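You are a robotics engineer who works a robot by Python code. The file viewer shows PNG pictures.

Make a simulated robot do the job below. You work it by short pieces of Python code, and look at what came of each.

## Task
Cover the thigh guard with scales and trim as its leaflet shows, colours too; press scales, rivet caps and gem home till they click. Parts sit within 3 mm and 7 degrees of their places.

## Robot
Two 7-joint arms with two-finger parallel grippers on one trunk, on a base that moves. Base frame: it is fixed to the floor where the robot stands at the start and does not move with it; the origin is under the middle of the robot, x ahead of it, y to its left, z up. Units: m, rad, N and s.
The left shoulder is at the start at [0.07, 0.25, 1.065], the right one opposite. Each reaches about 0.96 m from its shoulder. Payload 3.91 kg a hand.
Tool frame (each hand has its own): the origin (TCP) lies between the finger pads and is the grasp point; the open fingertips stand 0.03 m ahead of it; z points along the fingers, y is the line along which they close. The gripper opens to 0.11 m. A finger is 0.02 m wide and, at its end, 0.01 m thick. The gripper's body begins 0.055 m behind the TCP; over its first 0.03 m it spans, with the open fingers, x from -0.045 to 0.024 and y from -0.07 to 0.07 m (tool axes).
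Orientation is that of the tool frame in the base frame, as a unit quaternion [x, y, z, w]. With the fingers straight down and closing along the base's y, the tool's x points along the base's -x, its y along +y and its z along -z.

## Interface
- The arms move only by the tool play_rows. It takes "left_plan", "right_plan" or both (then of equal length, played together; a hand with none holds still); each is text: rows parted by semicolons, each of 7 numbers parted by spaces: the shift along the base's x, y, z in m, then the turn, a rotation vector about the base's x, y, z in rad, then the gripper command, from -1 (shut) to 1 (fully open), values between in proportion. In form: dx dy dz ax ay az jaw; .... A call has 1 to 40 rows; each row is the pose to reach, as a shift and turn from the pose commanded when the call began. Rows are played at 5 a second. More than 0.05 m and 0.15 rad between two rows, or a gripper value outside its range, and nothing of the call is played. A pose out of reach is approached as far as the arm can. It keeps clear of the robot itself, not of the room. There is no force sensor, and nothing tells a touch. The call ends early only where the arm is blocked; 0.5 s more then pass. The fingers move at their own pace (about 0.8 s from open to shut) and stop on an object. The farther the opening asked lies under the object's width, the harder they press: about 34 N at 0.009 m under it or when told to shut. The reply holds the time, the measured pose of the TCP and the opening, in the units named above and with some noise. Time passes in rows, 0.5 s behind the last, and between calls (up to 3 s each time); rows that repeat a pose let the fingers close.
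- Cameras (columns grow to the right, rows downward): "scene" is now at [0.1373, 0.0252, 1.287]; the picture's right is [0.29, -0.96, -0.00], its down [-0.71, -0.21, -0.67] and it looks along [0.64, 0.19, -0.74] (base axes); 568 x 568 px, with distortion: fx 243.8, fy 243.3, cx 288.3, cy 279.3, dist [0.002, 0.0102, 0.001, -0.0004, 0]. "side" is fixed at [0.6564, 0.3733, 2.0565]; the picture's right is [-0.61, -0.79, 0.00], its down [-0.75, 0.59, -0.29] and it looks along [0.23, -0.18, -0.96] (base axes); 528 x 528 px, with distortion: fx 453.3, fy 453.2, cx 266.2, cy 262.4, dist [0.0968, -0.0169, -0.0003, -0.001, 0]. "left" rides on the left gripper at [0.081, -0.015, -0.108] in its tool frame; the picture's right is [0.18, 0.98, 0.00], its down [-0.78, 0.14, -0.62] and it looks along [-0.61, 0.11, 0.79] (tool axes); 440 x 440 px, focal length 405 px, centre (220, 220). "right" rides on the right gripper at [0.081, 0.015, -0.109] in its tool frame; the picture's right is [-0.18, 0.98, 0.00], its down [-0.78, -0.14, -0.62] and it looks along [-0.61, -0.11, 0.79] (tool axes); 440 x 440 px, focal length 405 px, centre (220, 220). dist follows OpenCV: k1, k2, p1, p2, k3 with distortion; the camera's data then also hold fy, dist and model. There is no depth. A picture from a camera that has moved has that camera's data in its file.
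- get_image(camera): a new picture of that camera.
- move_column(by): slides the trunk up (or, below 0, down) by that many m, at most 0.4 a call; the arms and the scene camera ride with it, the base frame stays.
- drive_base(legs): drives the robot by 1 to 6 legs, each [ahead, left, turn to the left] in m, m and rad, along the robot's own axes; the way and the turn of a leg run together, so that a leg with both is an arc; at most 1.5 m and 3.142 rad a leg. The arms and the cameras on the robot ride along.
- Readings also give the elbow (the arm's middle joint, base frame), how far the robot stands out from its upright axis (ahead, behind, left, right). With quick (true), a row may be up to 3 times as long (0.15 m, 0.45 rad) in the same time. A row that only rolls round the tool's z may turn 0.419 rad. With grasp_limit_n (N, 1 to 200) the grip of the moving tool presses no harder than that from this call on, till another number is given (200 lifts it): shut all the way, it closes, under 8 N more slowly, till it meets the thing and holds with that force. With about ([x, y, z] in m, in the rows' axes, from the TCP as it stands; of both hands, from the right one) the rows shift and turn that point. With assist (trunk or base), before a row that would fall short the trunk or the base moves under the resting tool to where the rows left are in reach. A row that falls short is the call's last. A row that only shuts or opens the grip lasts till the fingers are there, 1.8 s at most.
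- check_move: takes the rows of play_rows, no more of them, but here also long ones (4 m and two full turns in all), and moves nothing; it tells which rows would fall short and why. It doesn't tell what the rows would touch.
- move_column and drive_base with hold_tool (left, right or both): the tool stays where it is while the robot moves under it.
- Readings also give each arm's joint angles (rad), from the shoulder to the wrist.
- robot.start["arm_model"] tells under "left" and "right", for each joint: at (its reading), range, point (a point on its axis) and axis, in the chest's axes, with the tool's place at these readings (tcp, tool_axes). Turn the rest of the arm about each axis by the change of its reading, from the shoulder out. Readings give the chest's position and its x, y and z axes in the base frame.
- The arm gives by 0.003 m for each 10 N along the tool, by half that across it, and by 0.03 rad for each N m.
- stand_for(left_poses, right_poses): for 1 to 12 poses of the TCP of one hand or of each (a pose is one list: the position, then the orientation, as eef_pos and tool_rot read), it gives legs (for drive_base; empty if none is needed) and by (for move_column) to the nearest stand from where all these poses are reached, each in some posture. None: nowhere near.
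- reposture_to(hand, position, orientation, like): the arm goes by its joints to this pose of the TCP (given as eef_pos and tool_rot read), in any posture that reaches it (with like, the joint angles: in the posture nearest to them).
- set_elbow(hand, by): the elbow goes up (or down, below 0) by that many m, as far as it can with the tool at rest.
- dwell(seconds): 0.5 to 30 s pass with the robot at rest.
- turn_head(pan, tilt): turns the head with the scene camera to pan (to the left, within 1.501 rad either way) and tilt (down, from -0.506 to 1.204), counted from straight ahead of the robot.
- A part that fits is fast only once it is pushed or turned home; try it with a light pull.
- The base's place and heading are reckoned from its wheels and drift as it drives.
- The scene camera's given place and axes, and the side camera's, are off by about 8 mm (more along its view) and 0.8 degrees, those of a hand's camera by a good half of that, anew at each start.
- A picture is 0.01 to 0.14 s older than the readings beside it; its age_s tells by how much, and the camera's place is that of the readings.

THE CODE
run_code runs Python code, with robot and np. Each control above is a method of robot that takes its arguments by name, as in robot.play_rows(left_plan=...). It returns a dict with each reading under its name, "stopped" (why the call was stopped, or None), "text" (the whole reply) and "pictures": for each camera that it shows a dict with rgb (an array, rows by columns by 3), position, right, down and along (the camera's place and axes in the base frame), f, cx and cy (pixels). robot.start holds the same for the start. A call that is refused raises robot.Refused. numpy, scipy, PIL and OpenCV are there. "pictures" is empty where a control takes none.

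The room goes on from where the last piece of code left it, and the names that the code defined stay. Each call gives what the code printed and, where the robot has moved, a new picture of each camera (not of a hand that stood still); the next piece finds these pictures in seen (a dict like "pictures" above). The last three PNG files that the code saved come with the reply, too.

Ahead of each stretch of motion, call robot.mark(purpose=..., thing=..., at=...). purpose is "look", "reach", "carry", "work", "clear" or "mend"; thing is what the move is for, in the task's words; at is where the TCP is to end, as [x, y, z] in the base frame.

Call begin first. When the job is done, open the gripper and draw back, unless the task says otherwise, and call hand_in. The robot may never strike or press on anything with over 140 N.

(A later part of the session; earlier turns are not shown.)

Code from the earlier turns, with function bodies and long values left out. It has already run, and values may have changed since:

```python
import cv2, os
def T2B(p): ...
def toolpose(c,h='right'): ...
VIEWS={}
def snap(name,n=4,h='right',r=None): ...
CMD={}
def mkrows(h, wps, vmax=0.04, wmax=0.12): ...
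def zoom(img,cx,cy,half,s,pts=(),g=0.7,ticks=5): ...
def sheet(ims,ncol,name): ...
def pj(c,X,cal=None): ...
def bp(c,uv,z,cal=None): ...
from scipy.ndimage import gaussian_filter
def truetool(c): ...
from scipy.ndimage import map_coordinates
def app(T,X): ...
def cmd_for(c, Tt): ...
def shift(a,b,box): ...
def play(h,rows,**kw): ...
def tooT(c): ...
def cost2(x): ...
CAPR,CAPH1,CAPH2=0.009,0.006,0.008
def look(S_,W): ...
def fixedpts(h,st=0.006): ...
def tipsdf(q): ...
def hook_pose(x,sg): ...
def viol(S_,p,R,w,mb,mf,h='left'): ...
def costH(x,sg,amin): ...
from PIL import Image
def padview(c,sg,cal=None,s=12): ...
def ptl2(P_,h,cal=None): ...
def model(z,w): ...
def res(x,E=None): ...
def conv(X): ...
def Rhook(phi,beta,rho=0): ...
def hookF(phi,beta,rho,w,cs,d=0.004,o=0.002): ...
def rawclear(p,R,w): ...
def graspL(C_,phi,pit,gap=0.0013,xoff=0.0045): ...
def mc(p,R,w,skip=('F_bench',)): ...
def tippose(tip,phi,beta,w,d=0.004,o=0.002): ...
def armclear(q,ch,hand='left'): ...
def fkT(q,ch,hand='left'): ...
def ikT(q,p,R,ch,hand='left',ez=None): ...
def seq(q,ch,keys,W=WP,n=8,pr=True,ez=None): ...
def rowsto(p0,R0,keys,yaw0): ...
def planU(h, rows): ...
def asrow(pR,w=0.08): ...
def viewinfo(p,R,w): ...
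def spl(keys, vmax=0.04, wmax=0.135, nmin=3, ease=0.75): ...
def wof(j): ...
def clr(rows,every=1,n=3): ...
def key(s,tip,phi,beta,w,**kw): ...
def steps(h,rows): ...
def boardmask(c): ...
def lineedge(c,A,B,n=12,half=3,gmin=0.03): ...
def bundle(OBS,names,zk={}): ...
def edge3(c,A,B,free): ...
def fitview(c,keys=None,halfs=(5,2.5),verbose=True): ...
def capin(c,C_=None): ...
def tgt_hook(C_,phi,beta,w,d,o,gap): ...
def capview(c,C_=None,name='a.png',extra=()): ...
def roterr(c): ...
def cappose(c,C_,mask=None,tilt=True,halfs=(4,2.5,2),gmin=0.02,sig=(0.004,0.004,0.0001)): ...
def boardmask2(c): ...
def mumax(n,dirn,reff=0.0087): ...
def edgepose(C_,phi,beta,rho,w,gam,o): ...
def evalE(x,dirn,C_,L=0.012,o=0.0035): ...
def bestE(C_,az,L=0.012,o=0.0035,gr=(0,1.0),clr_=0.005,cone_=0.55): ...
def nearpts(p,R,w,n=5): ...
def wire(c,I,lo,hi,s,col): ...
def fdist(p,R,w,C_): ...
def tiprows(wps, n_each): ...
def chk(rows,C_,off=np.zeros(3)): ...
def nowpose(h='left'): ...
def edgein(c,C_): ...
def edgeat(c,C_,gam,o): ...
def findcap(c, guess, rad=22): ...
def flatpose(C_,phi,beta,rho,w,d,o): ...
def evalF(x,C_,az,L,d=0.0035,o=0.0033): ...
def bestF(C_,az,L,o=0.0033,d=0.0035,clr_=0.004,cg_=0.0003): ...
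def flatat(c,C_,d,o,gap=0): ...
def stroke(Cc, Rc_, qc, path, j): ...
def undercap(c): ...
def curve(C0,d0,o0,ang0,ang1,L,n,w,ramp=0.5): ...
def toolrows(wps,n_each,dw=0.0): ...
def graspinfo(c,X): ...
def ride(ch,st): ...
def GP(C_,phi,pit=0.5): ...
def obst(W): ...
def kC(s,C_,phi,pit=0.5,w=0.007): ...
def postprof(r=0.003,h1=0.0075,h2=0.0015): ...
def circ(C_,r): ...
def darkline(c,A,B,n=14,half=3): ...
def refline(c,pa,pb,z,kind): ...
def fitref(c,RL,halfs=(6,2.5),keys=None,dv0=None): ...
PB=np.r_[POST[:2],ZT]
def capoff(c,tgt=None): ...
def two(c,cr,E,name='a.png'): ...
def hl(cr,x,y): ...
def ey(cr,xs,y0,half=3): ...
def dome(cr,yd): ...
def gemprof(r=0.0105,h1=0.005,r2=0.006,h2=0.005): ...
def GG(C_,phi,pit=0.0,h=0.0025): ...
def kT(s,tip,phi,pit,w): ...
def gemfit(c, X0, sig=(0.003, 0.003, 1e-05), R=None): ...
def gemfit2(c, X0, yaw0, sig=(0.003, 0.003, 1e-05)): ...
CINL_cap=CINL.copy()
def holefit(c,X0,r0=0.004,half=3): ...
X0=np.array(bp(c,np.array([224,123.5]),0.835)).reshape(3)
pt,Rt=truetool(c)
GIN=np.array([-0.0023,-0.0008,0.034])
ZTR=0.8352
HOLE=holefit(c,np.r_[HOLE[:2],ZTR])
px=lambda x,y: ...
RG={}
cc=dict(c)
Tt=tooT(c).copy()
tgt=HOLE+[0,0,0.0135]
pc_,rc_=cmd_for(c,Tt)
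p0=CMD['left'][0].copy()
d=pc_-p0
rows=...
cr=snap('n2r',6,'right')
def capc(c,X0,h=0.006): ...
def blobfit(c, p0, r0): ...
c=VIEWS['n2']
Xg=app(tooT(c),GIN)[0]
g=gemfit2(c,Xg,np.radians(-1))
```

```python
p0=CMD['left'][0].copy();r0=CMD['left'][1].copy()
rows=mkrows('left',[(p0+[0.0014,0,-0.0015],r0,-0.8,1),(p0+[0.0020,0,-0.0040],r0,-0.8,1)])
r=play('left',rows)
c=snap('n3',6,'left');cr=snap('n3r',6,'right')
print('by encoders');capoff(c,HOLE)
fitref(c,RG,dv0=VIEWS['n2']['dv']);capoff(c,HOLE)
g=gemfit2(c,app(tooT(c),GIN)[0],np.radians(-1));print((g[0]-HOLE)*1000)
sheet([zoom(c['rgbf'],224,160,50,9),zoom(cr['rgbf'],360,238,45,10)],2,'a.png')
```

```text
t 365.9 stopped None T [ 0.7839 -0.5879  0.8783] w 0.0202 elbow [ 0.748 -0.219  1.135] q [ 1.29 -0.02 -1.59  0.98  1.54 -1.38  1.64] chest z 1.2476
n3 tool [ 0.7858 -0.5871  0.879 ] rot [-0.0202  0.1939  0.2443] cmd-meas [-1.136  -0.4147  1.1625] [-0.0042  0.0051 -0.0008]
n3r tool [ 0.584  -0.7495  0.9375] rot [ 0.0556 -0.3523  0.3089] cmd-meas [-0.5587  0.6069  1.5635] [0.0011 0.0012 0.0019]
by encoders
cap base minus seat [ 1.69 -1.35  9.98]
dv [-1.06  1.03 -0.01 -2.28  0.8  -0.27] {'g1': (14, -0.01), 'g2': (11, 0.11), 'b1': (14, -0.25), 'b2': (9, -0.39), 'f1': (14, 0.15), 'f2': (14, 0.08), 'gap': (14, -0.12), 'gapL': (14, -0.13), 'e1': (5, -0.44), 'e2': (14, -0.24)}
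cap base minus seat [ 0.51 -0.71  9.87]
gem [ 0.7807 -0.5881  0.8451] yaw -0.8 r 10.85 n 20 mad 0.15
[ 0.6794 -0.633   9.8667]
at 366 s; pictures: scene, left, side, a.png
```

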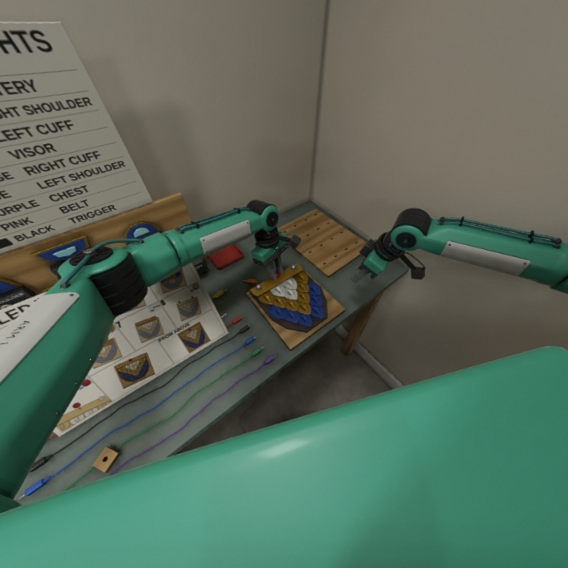

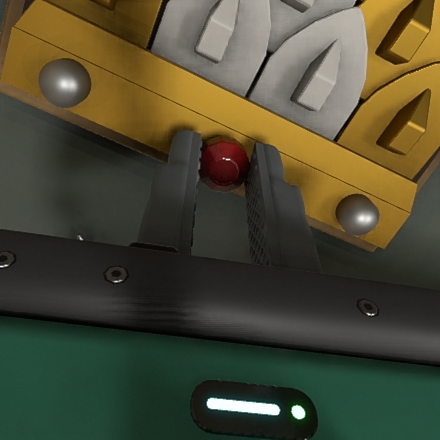

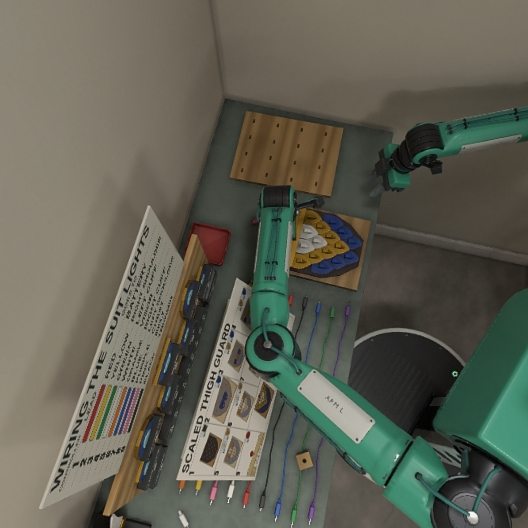

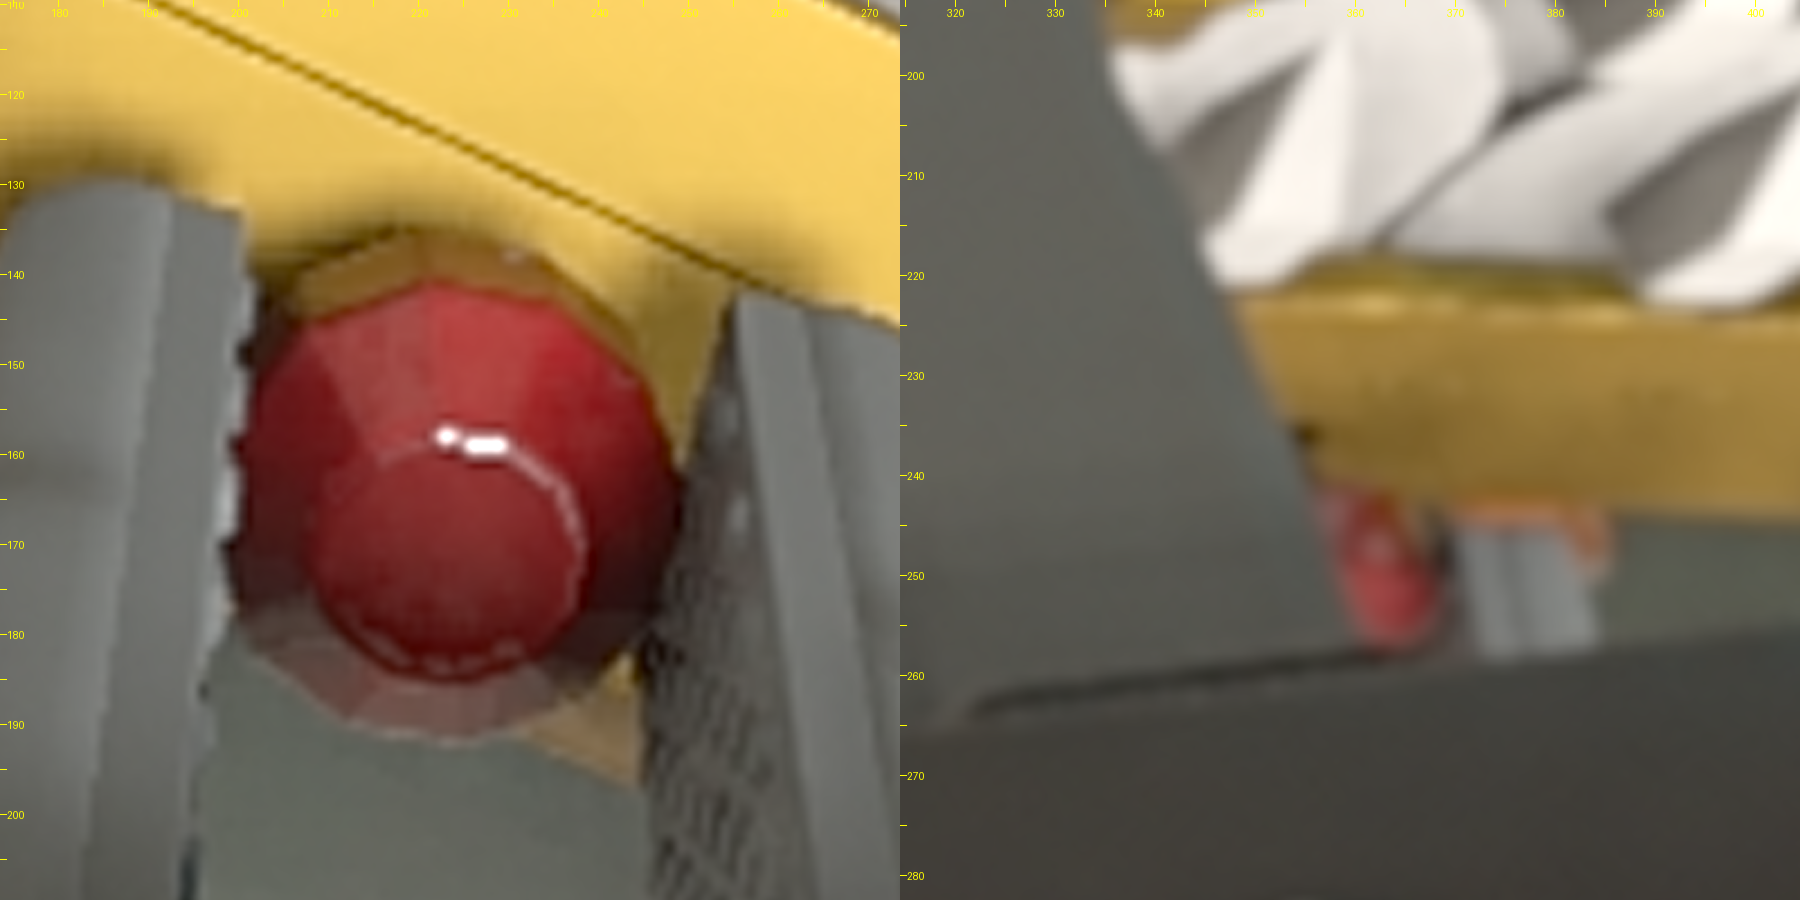

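```python
p0=CMD['left'][0].copy();r0=CMD['left'][1].copy()
rows=mkrows('left',[(p0+[-0.0004,0.0005,-0.002],r0,-0.8,1),(p0+[-0.0004,0.0005,-0.0085],r0,-0.8,3)])
r=play('left',rows)
def look(nm,prev):
    c=snap(nm,6,'left');cr=snap(nm+'r',6,'right')
    print('by encoders');capoff(c,HOLE)
    fitref(c,RG,dv0=VIEWS[prev]['dv']);capoff(c,HOLE)
    pt,Rt=truetool(c);g=gemfit2(c,app(tooT(c),GIN)[0],np.radians(-1));print('gem-hole',(g[0]-HOLE)*1000,'in tool',np.round(Rt.T@(g[0]-pt)*1000,2),'w',c['w'])
    print('gem shift in picture',shift(VIEWS['n2'],c,(208,150,240,185)))
    sheet([zoom(c['rgbf'],224,160,50,9),zoom(cr['rgbf'],360,238,45,10)],2,'a.png');return c,cr
c,cr=look('n4','n3')
```

```text
t 367.1 stopped None T [ 0.7834 -0.5872  0.87  ] w 0.0202 elbow [ 0.747 -0.215  1.135] q [ 1.29 -0.02 -1.61  0.97  1.55 -1.36  1.64] chest z 1.2474
n4 tool [ 0.7846 -0.5863  0.8722] rot [-0.0222  0.1952  0.244 ] cmd-meas [-0.3616 -0.7264 -0.5757] [-0.0022  0.0038 -0.0004]
n4r tool [ 0.584  -0.7494  0.9376] rot [ 0.0555 -0.3523  0.3089] cmd-meas [-0.4779  0.5491  1.4594] [0.0011 0.0012 0.0019]
by encoders
cap base minus seat [ 0.48 -0.61  3.22]
dv [-0.08  1.39 -1.09 -0.58  0.57 -1.02] {'g1': (14, -0.02), 'g2': (11, 0.1), 'b1': (14, -0.14), 'b2': (10, -0.37), 'f1': (14, 0.0), 'f2': (14, 0.07), 'gap': (14, 0.09), 'gapL': (14, -0.25), 'e2': (14, -0.17)}
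cap base minus seat [0.33 0.64 2.09]
gem [ 0.7806 -0.5867  0.8373] yaw -2.2 r 10.94 n 19 mad 0.18
gem-hole [0.5192 0.7949 2.0858] in tool [-2.51 -0.69 33.96] w 0.0202
gem shift in picture [-0.01 -0.02  1.  ]
at 367 s; pictures: scene, left, side, a.png
```

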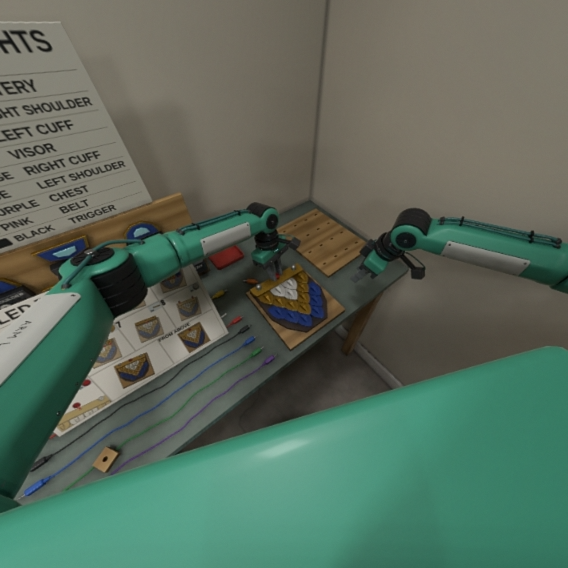

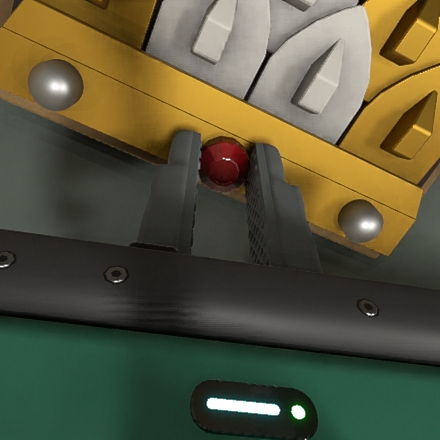

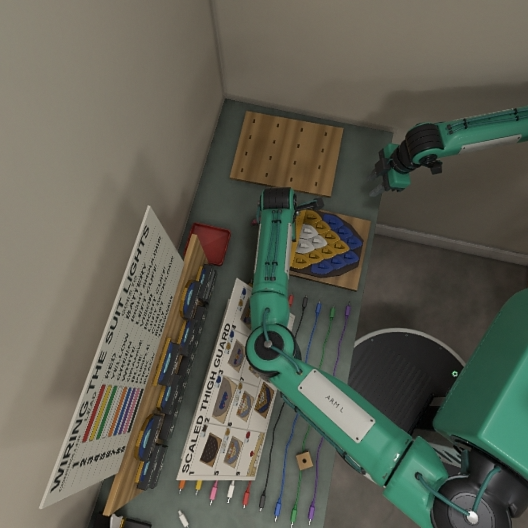

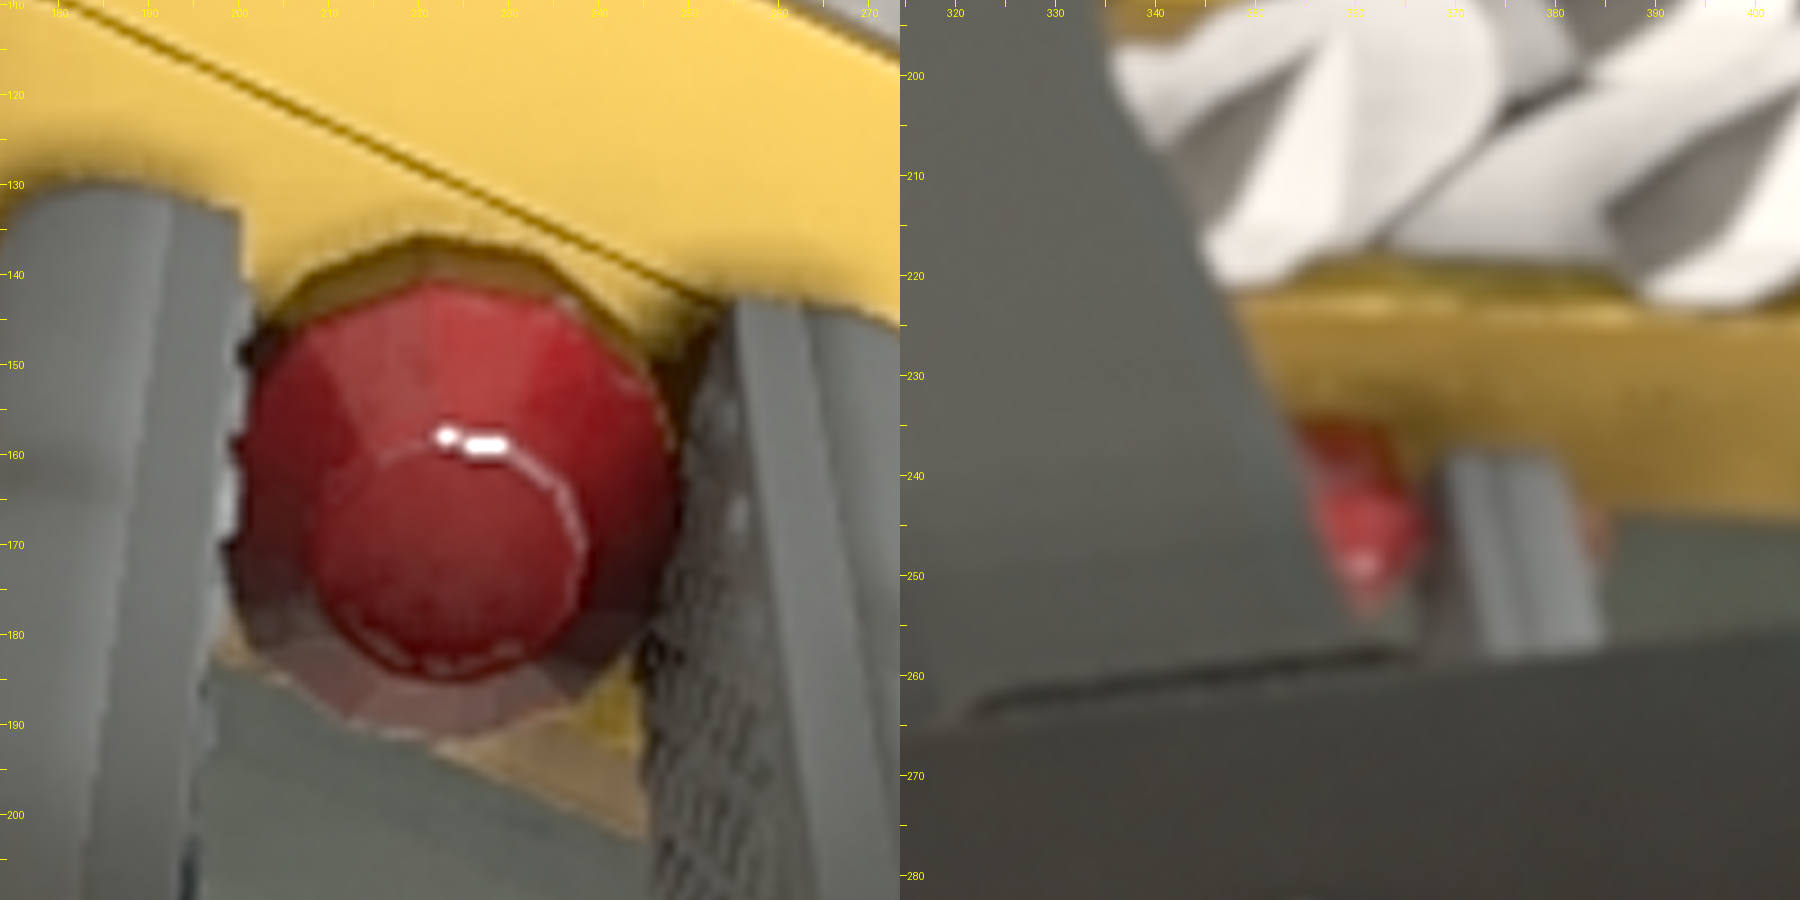

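```python
p0=CMD['left'][0].copy();r0=CMD['left'][1].copy()
SEATG=p0+[-0.0003,-0.0005,-0.0018]
robot.mark(purpose='work',thing='gem',at=list(map(float,T2B(SEATG))))
rows=mkrows('left',[(SEATG,r0,-0.8,1),(SEATG+[0,0,-0.0098],r0,-0.8,4)])
r=play('left',rows)
c,cr=look('n5','n4')
```

```text
t 368.3 stopped None T [ 0.7831 -0.5885  0.8667] w 0.0202 elbow [ 0.745 -0.222  1.132] q [ 1.28 -0.03 -1.61  0.95  1.55 -1.36  1.62] chest z 1.2475
n5 tool [ 0.7841 -0.5873  0.868 ] rot [-0.0243  0.1981  0.2439] cmd-meas [-0.1684 -0.2535 -7.9385] [-0.0001  0.0009 -0.0003]
n5r tool [ 0.5826 -0.749   0.9398] rot [ 0.0557 -0.3522  0.3104] cmd-meas [ 0.9261  0.1686 -0.7194] [0.0009 0.0011 0.0005]
by encoders
cap base minus seat [-0.1  -1.67 -1.  ]
dv [-0.03  1.38  0.49  1.99  0.13 -0.68] {'g1': (14, -0.03), 'g2': (10, -0.02), 'b1': (14, -0.22), 'b2': (9, -0.09), 'f1': (14, 0.07), 'f2': (14, 0.2), 'gap': (14, 0.14), 'gapL': (14, -0.02), 'e2': (14, 0.1)}
cap base minus seat [-0.13  0.01 -0.46]
gem [ 0.7802 -0.5873  0.8347] yaw -1.6 r 10.90 n 19 mad 0.14
gem-hole [ 0.1025  0.1261 -0.4642] in tool [-2.55 -0.74 33.95] w 0.0202
gem shift in picture [-0.2   0.02  1.  ]
at 368 s; pictures: scene, side, a.png
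```

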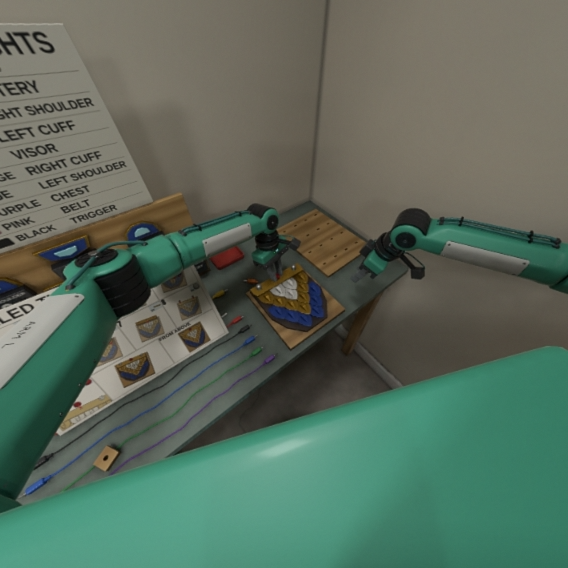

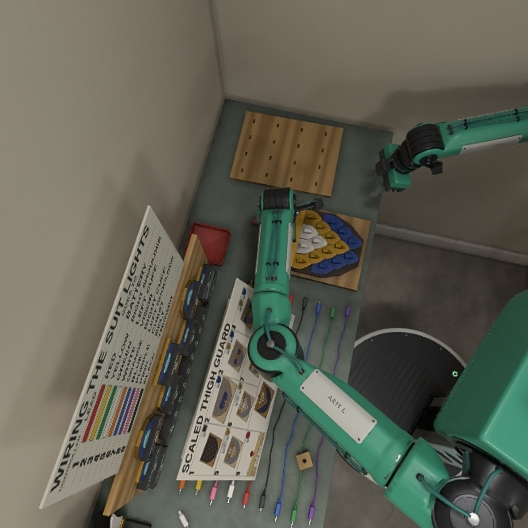

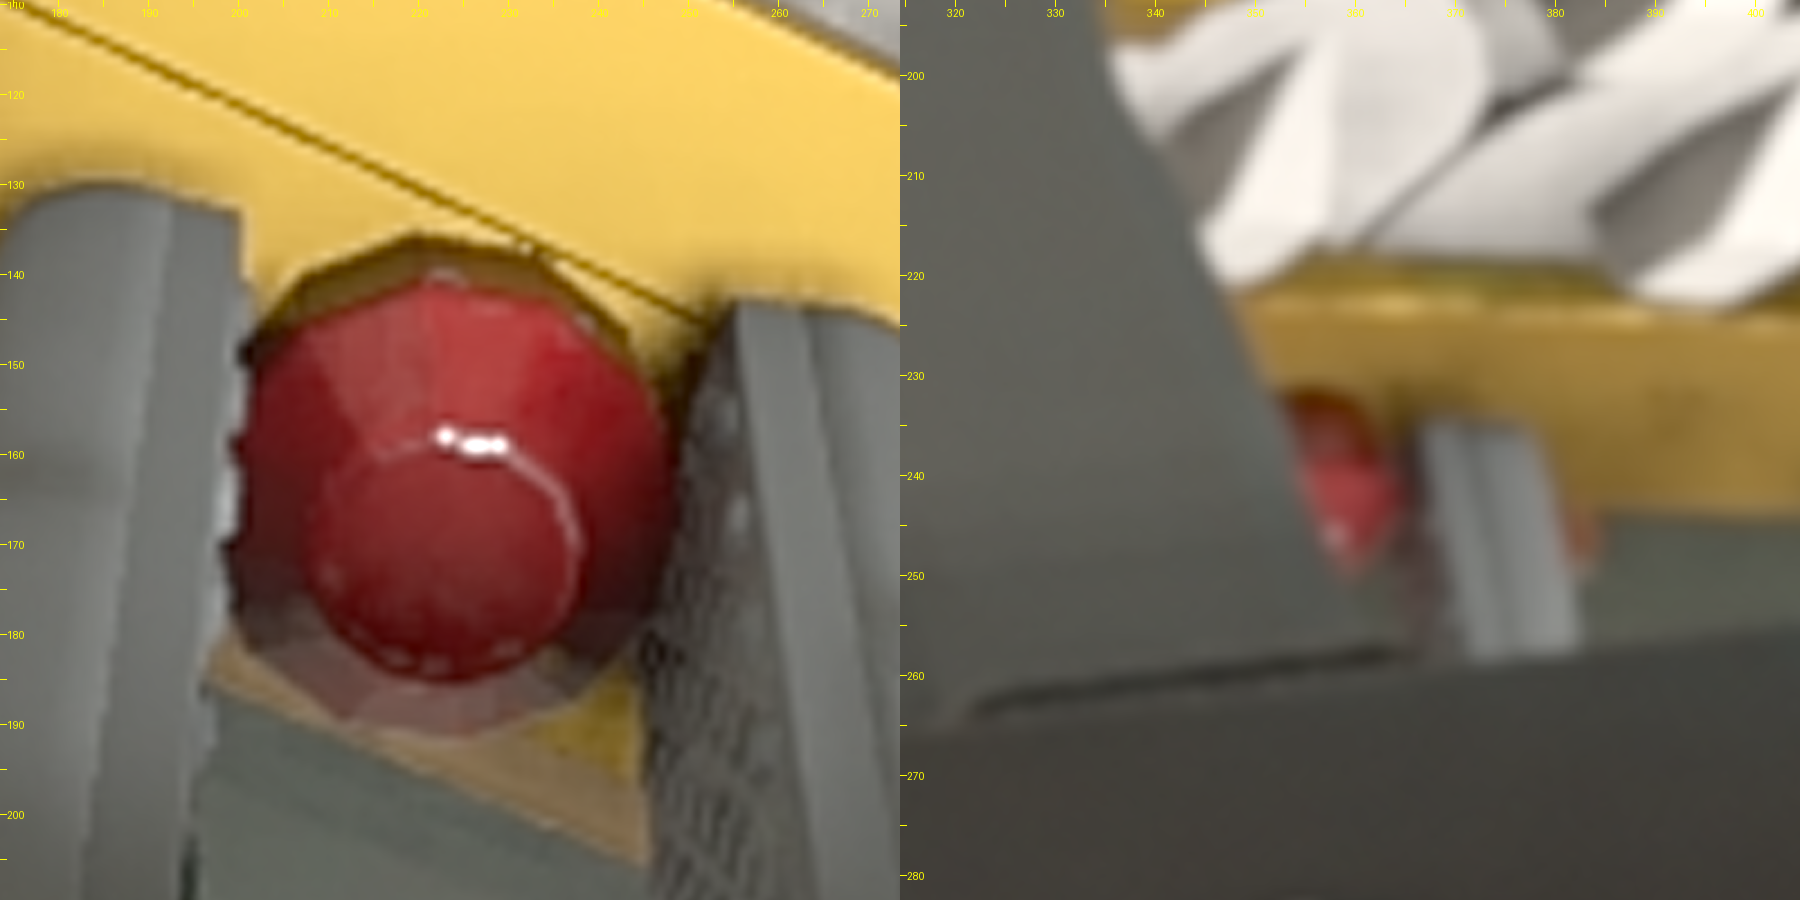

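```python
rows=mkrows('left',[(SEATG,r0,-0.8,2),(SEATG+[0,0,0.0023],r0,-0.8,2)])
r=play('left',rows)
c,cr=look('n6','n5')
a,b=VIEWS['n5r'],VIEWS['n6r']
for nm,box in(('finger',(364,230,384,252)),('scales',(360,195,410,226)),('cap2',(268,228,292,252)),('cap1',(408,232,434,252))):print(nm,shift(a,b,box), shift(VIEWS['n4r'],b,box))
```

```text
t 369.3 stopped None T [ 0.7832 -0.5886  0.8688] w 0.0202 elbow [ 0.748 -0.218  1.129] q [ 1.28 -0.02 -1.61  0.97  1.54 -1.36  1.64] chest z 1.2467
n6 tool [ 0.7849 -0.59    0.8675] rot [-0.0224  0.1971  0.2457] cmd-meas [-0.9854  2.4779  4.6337] [-0.0021  0.0019 -0.0021]
n6r tool [ 0.5836 -0.7505  0.9387] rot [ 0.0554 -0.3522  0.3101] cmd-meas [-0.1538  1.6059  0.3862] [0.0012 0.0011 0.0007]
by encoders
cap base minus seat [ 0.75 -4.33 -1.48]
dv [-1.05  1.72  1.13 10.33 -0.29 -0.69] {'g1': (14, -0.07), 'g2': (10, 0.03), 'b1': (14, -0.2), 'b2': (11, -0.19), 'f1': (14, 0.01), 'f2': (14, 0.22), 'gap': (14, 0.03), 'gapL': (14, 0.28), 'e2': (14, 0.28)}
cap base minus seat [-0.24 -0.95 -0.04]
gem [ 0.7801 -0.5884  0.8352] yaw -1.0 r 10.93 n 19 mad 0.16
gem-hole [ 0.0302 -0.9407 -0.0435] in tool [-2.56 -0.86 33.95] w 0.0202
gem shift in picture [-0.37 -0.02  0.99]
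finger [ 1.24 -0.    0.99] [-1.23 -1.66  0.98]
scales [ 2.06 -0.11  1.  ] [ 0.63 -0.19  1.  ]
cap2 [1.58 0.22 1.  ] [ 0.61 -0.12  1.  ]
cap1 [ 2.   -0.06  1.  ] [ 0.74 -0.24  1.  ]
at 369 s; pictures: scene, side, a.png
```

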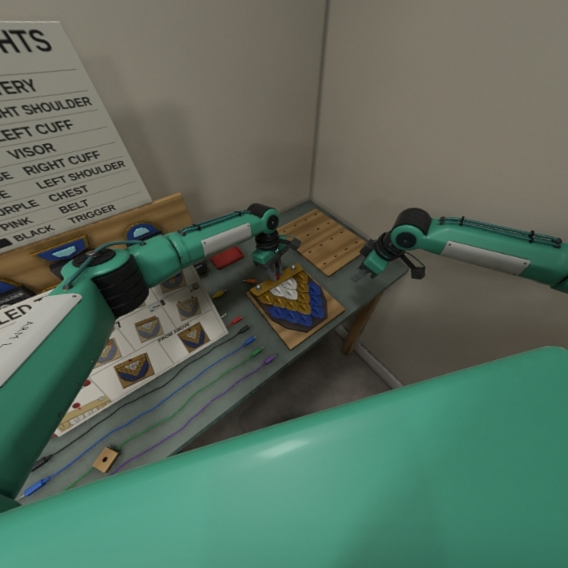

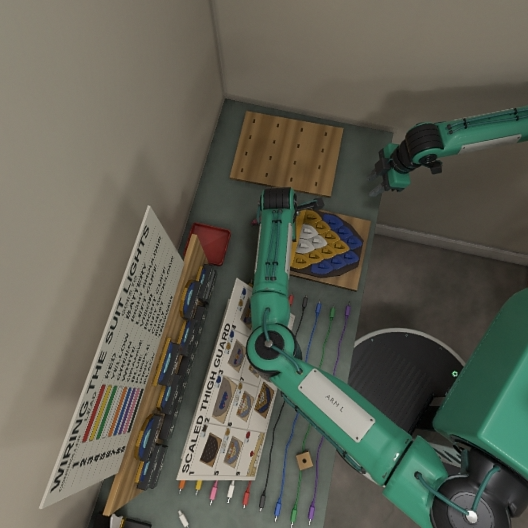

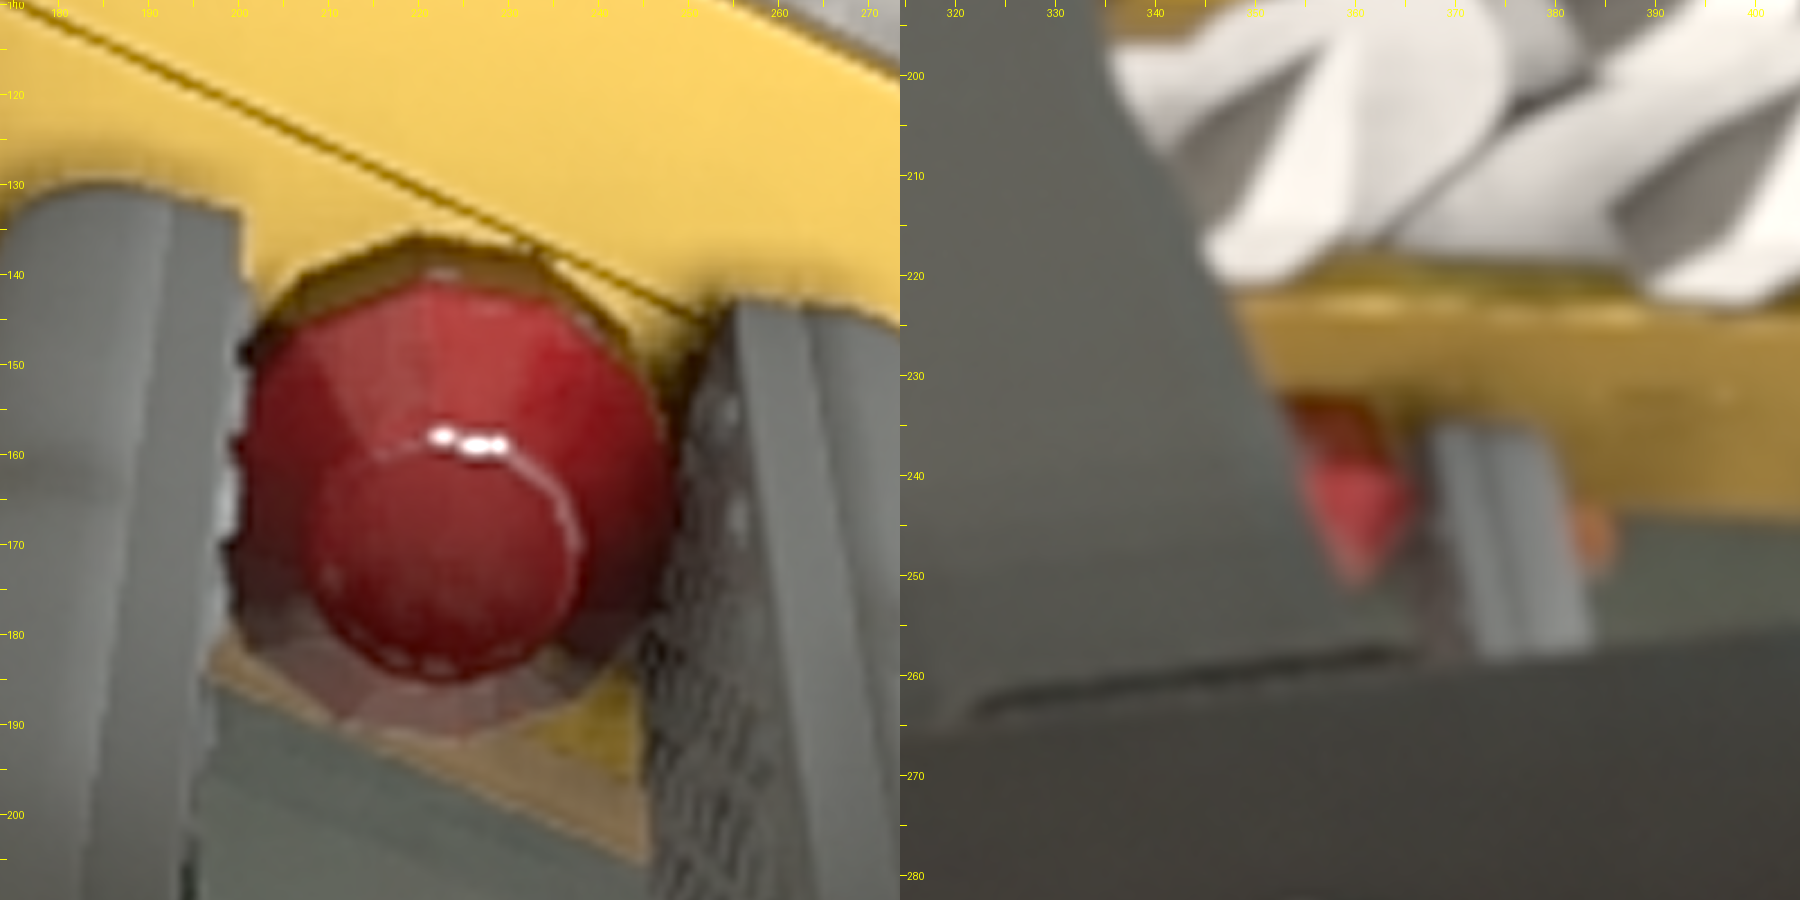

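```python
for nm,box in(('cap2',(25,55,85,118)),('cap1',(335,195,388,248)),('fin1',(180,10,240,75)),('fin2',(285,60,345,125)),('gap',(225,60,280,115)),('gem',(208,150,240,185)),('finger',(140,130,200,200))):
    print(nm,'n5->n6',shift(VIEWS['n5'],VIEWS['n6'],box),'n4->n6',shift(VIEWS['n4'],VIEWS['n6'],box))
for nm in('n4','n5','n6'):
    c=VIEWS[nm];e1,a1=blobfit(c,(55,85),26);e2,a2=blobfit(c,(361,222),22);print(nm,e1,e2,np.linalg.norm(e1-e2))
a,b=VIEWS['n5r'],VIEWS['n6r']
for nm,box in(('tray',(140,128,215,160)),('board corner',(225,195,262,240)),('pink',(270,248,296,268)),('board',(280,60,330,120)),('blue',(370,90,420,140))):print(nm,shift(a,b,box), shift(VIEWS['n4r'],b,box))
```

```text
cap2 n5->n6 [2.59 1.2  1.  ] n4->n6 [1.86 3.76 1.  ]
cap1 n5->n6 [1.52 0.53 1.  ] n4->n6 [4.35 4.27 1.  ]
fin1 n5->n6 [2.32 1.26 0.99] n4->n6 [3.5  3.4  0.99]
fin2 n5->n6 [1.91 1.   1.  ] n4->n6 [4.25 3.71 1.  ]
gap n5->n6 [1.96 0.93 1.  ] n4->n6 [3.46 3.6  0.99]
gem n5->n6 [-0.14 -0.01  1.  ] n4->n6 [-0.33 -0.02  0.99]
finger n5->n6 [ 0.   -0.08  1.  ] n4->n6 [-0.22  1.28  0.98]
n4 [54.6253 83.4245] [361.2883 220.2908] 335.81926694913415
n5 [54.1764 85.4909] [363.8616 224.1447] 339.3078154203433
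n6 [56.5058 86.5419] [364.7855 224.0082] 337.54019447325885
tray [ 0.67 -0.24  0.99] [ 0.28 -0.22  1.  ]
board corner [1.17 0.13 0.99] [ 0.28 -0.17  0.99]
pink [1.17 0.02 0.96] [ 0.58 -0.14  0.97]
board [ 1.92 -0.35  1.  ] [ 0.73 -0.44  1.  ]
blue [ 2.55 -0.57  1.  ] [ 0.7  -0.28  1.  ]
at 369 s; pictures: none, as the robot has not moved
```

```python
ks=[k for k in VIEWS if k.startswith('p') and not k.endswith('r')]
print(ks)
for k in ['p3','p4','p5','p6','p7','p8','p9','p11','p12','p13']:
    c=VIEWS[k]
    print(k,c['hand'],'w',c.get('w'),'off',np.round((app(tooT(c),CINL_cap)[0]-PB)*1000,2),'dv',np.round(np.array(c.get('dv',np.zeros(6)))*1000,1))
sheet([Image.fromarray(VIEWS[k]['rgb']).crop((40,0,440,300)) for k in ['p4','p5','p6','p7','p8','p9','p11','p12','p13']],3,'a.png')
```

```text
['pre1', 'pull1', 'pull2', 'pull3', 'pull4', 'pull4b', 'pull5', 'pull6', 'pull7', 'pull8', 'pull9', 'pull10', 'pull11', 'pull12', 'pull13', 'pull14', 'pull15', 'pull16', 'p1', 'p2', 'p3', 'p4', 'p5', 'p6', 'p7', 'p8', 'p9', 'p11', 'p12', 'p13']
p3 left w 0.0165 off [0.04 0.92 8.77] dv [ 0.5  0.3  0.   0.  -0.  -0.2]
p4 left w 0.0165 off [0.03 0.52 1.49] dv [ 0.1 -1.2  0.  -0.1 -0.  -0. ]
p5 left w 0.0165 off [-0.05  0.81 -2.79] dv [-0.5  0.1  0.1  0.   0.1  0.1]
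p6 left w 0.0165 off [ 0.42  1.02 -0.02] dv [-0.1  0.1  0.   0.   0.   0. ]
p7 left w 0.0238 off [-1.29  0.38 -1.89] dv [ 0.1  0.2  0.   0.   0.  -0.2]
p8 left w 0.0169 off [-0.07 -0.44  0.23] dv [-0.6  0.5  0.   0.1  0.1 -0.1]
p9 left w 0.0169 off [-0.22 -0.42 10.68] dv [-0.5 -0.2  0.  -0.   0.1 -0. ]
p11 left w 0.0168 off [-0.68 -0.44 -2.23] dv [-0.2 -0.5  0.1 -0.   0.   0.1]
p12 left w 0.0168 off [-0.09 -0.24  1.28] dv [ 0.3  1.1 -0.1  0.1 -0.1  0.1]
p13 left w 0.0379 off [-2.65 12.19 29.86] dv [0. 0. 0. 0. 0. 0.]
at 369 s; pictures: a.png
```

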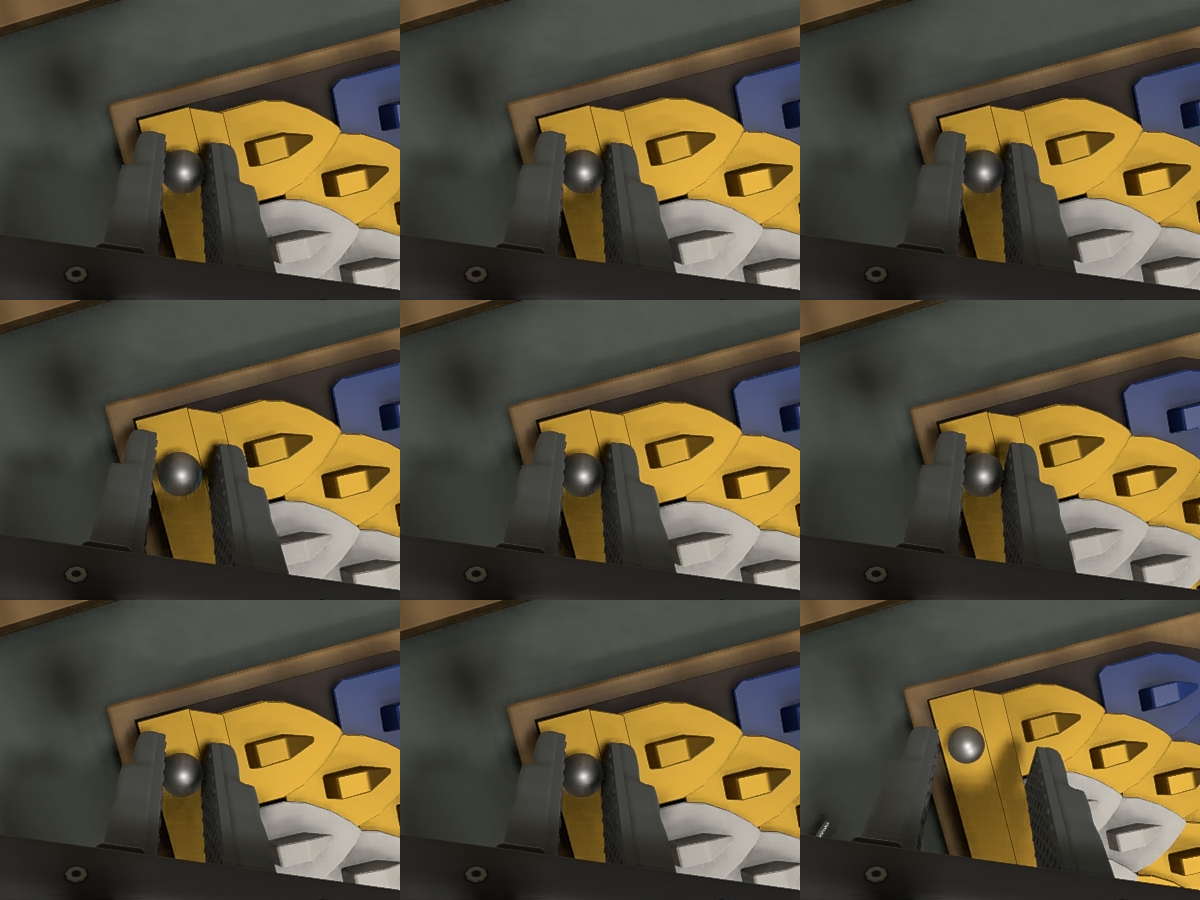

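```python
rows=mkrows('left',[(SEATG+[0,0,0.0045],r0,-0.8,2)])
r=play('left',rows)
c,cr=look('n7','n6')
for nm,box in(('cap2',(25,55,85,118)),('cap1',(335,195,388,248)),('fin1',(180,10,240,75)),('fin2',(285,60,345,125)),('gap',(225,60,280,115)),('gem',(208,150,240,185))):
    print(nm,'n6->n7',shift(VIEWS['n6'],VIEWS['n7'],box))
for nm in('n4','n5','n6','n7'):
    c=VIEWS[nm];e1,a1=blobfit(c,(55,85),26);e2,a2=blobfit(c,(361,222),22);print(nm,e1,e2,np.linalg.norm(e1-e2))
a,b=VIEWS['n6r'],VIEWS['n7r']
for nm,box in(('finger',(364,230,384,252)),('scales',(360,195,410,226)),('cap2',(268,228,292,252)),('cap1',(408,232,434,252)),('tray',(140,128,215,160)),('board corner',(225,195,262,240)),('pink',(270,248,296,268))):print(nm,shift(a,b,box))
```

```text
t 369.9 stopped None T [ 0.7829 -0.588   0.8707] w 0.0202 elbow [ 0.748 -0.22   1.133] q [ 1.28 -0.02 -1.61  0.97  1.54 -1.37  1.64] chest z 1.2468
n7 tool [ 0.7853 -0.588   0.8716] rot [-0.0229  0.1952  0.2433] cmd-meas [-1.3787  0.4464  2.7607] [-0.0015  0.0038  0.0002]
n7r tool [ 0.5833 -0.7502  0.9388] rot [ 0.0552 -0.3523  0.3101] cmd-meas [0.1402 1.3674 0.2794] [0.0014 0.0011 0.0007]
by encoders
cap base minus seat [ 1.2  -2.31  2.59]
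dv [-1.52  0.45 -2.3   5.46  0.48 -0.45] {'g1': (14, -0.02), 'g2': (10, 0.0), 'b1': (14, -0.46), 'b2': (10, -0.69), 'f1': (14, 0.22), 'f2': (14, 0.3), 'gap': (13, 0.08), 'gapL': (14, 0.17), 'e2': (14, 0.2)}
cap base minus seat [-0.39 -0.98  0.42]
gem [ 0.7799 -0.5884  0.8356] yaw -2.5 r 10.88 n 19 mad 0.16
gem-hole [-0.1243 -0.928   0.4174] in tool [-2.56 -0.81 33.95] w 0.0202
gem shift in picture [-0.21 -0.    1.  ]
cap2 n6->n7 [0.04 0.02 1.  ]
cap1 n6->n7 [ 0.16 -0.13  1.  ]
fin1 n6->n7 [-0.03 -0.08  1.  ]
fin2 n6->n7 [-0.23 -0.34  1.  ]
gap n6->n7 [-0.1  -0.06  1.  ]
gem n6->n7 [0.16 0.03 1.  ]
n4 [54.6253 83.4245] [361.2883 220.2908] 335.81926694913415
n5 [54.1764 85.4909] [363.8616 224.1447] 339.3078154203433
n6 [56.5058 86.5419] [364.7855 224.0082] 337.54019447325885
n7 [56.4603 86.5278] [365.0732 224.468 ] 338.0375910891491
finger [0.44 2.11 0.99]
scales [0.62 1.77 1.  ]
cap2 [0.35 2.28 0.99]
cap1 [0.98 1.78 0.99]
tray [-0.16  0.08  1.  ]
board corner [0.19 2.03 0.99]
pink [0.52 1.47 0.86]
at 370 s; pictures: scene, side, a.png
```

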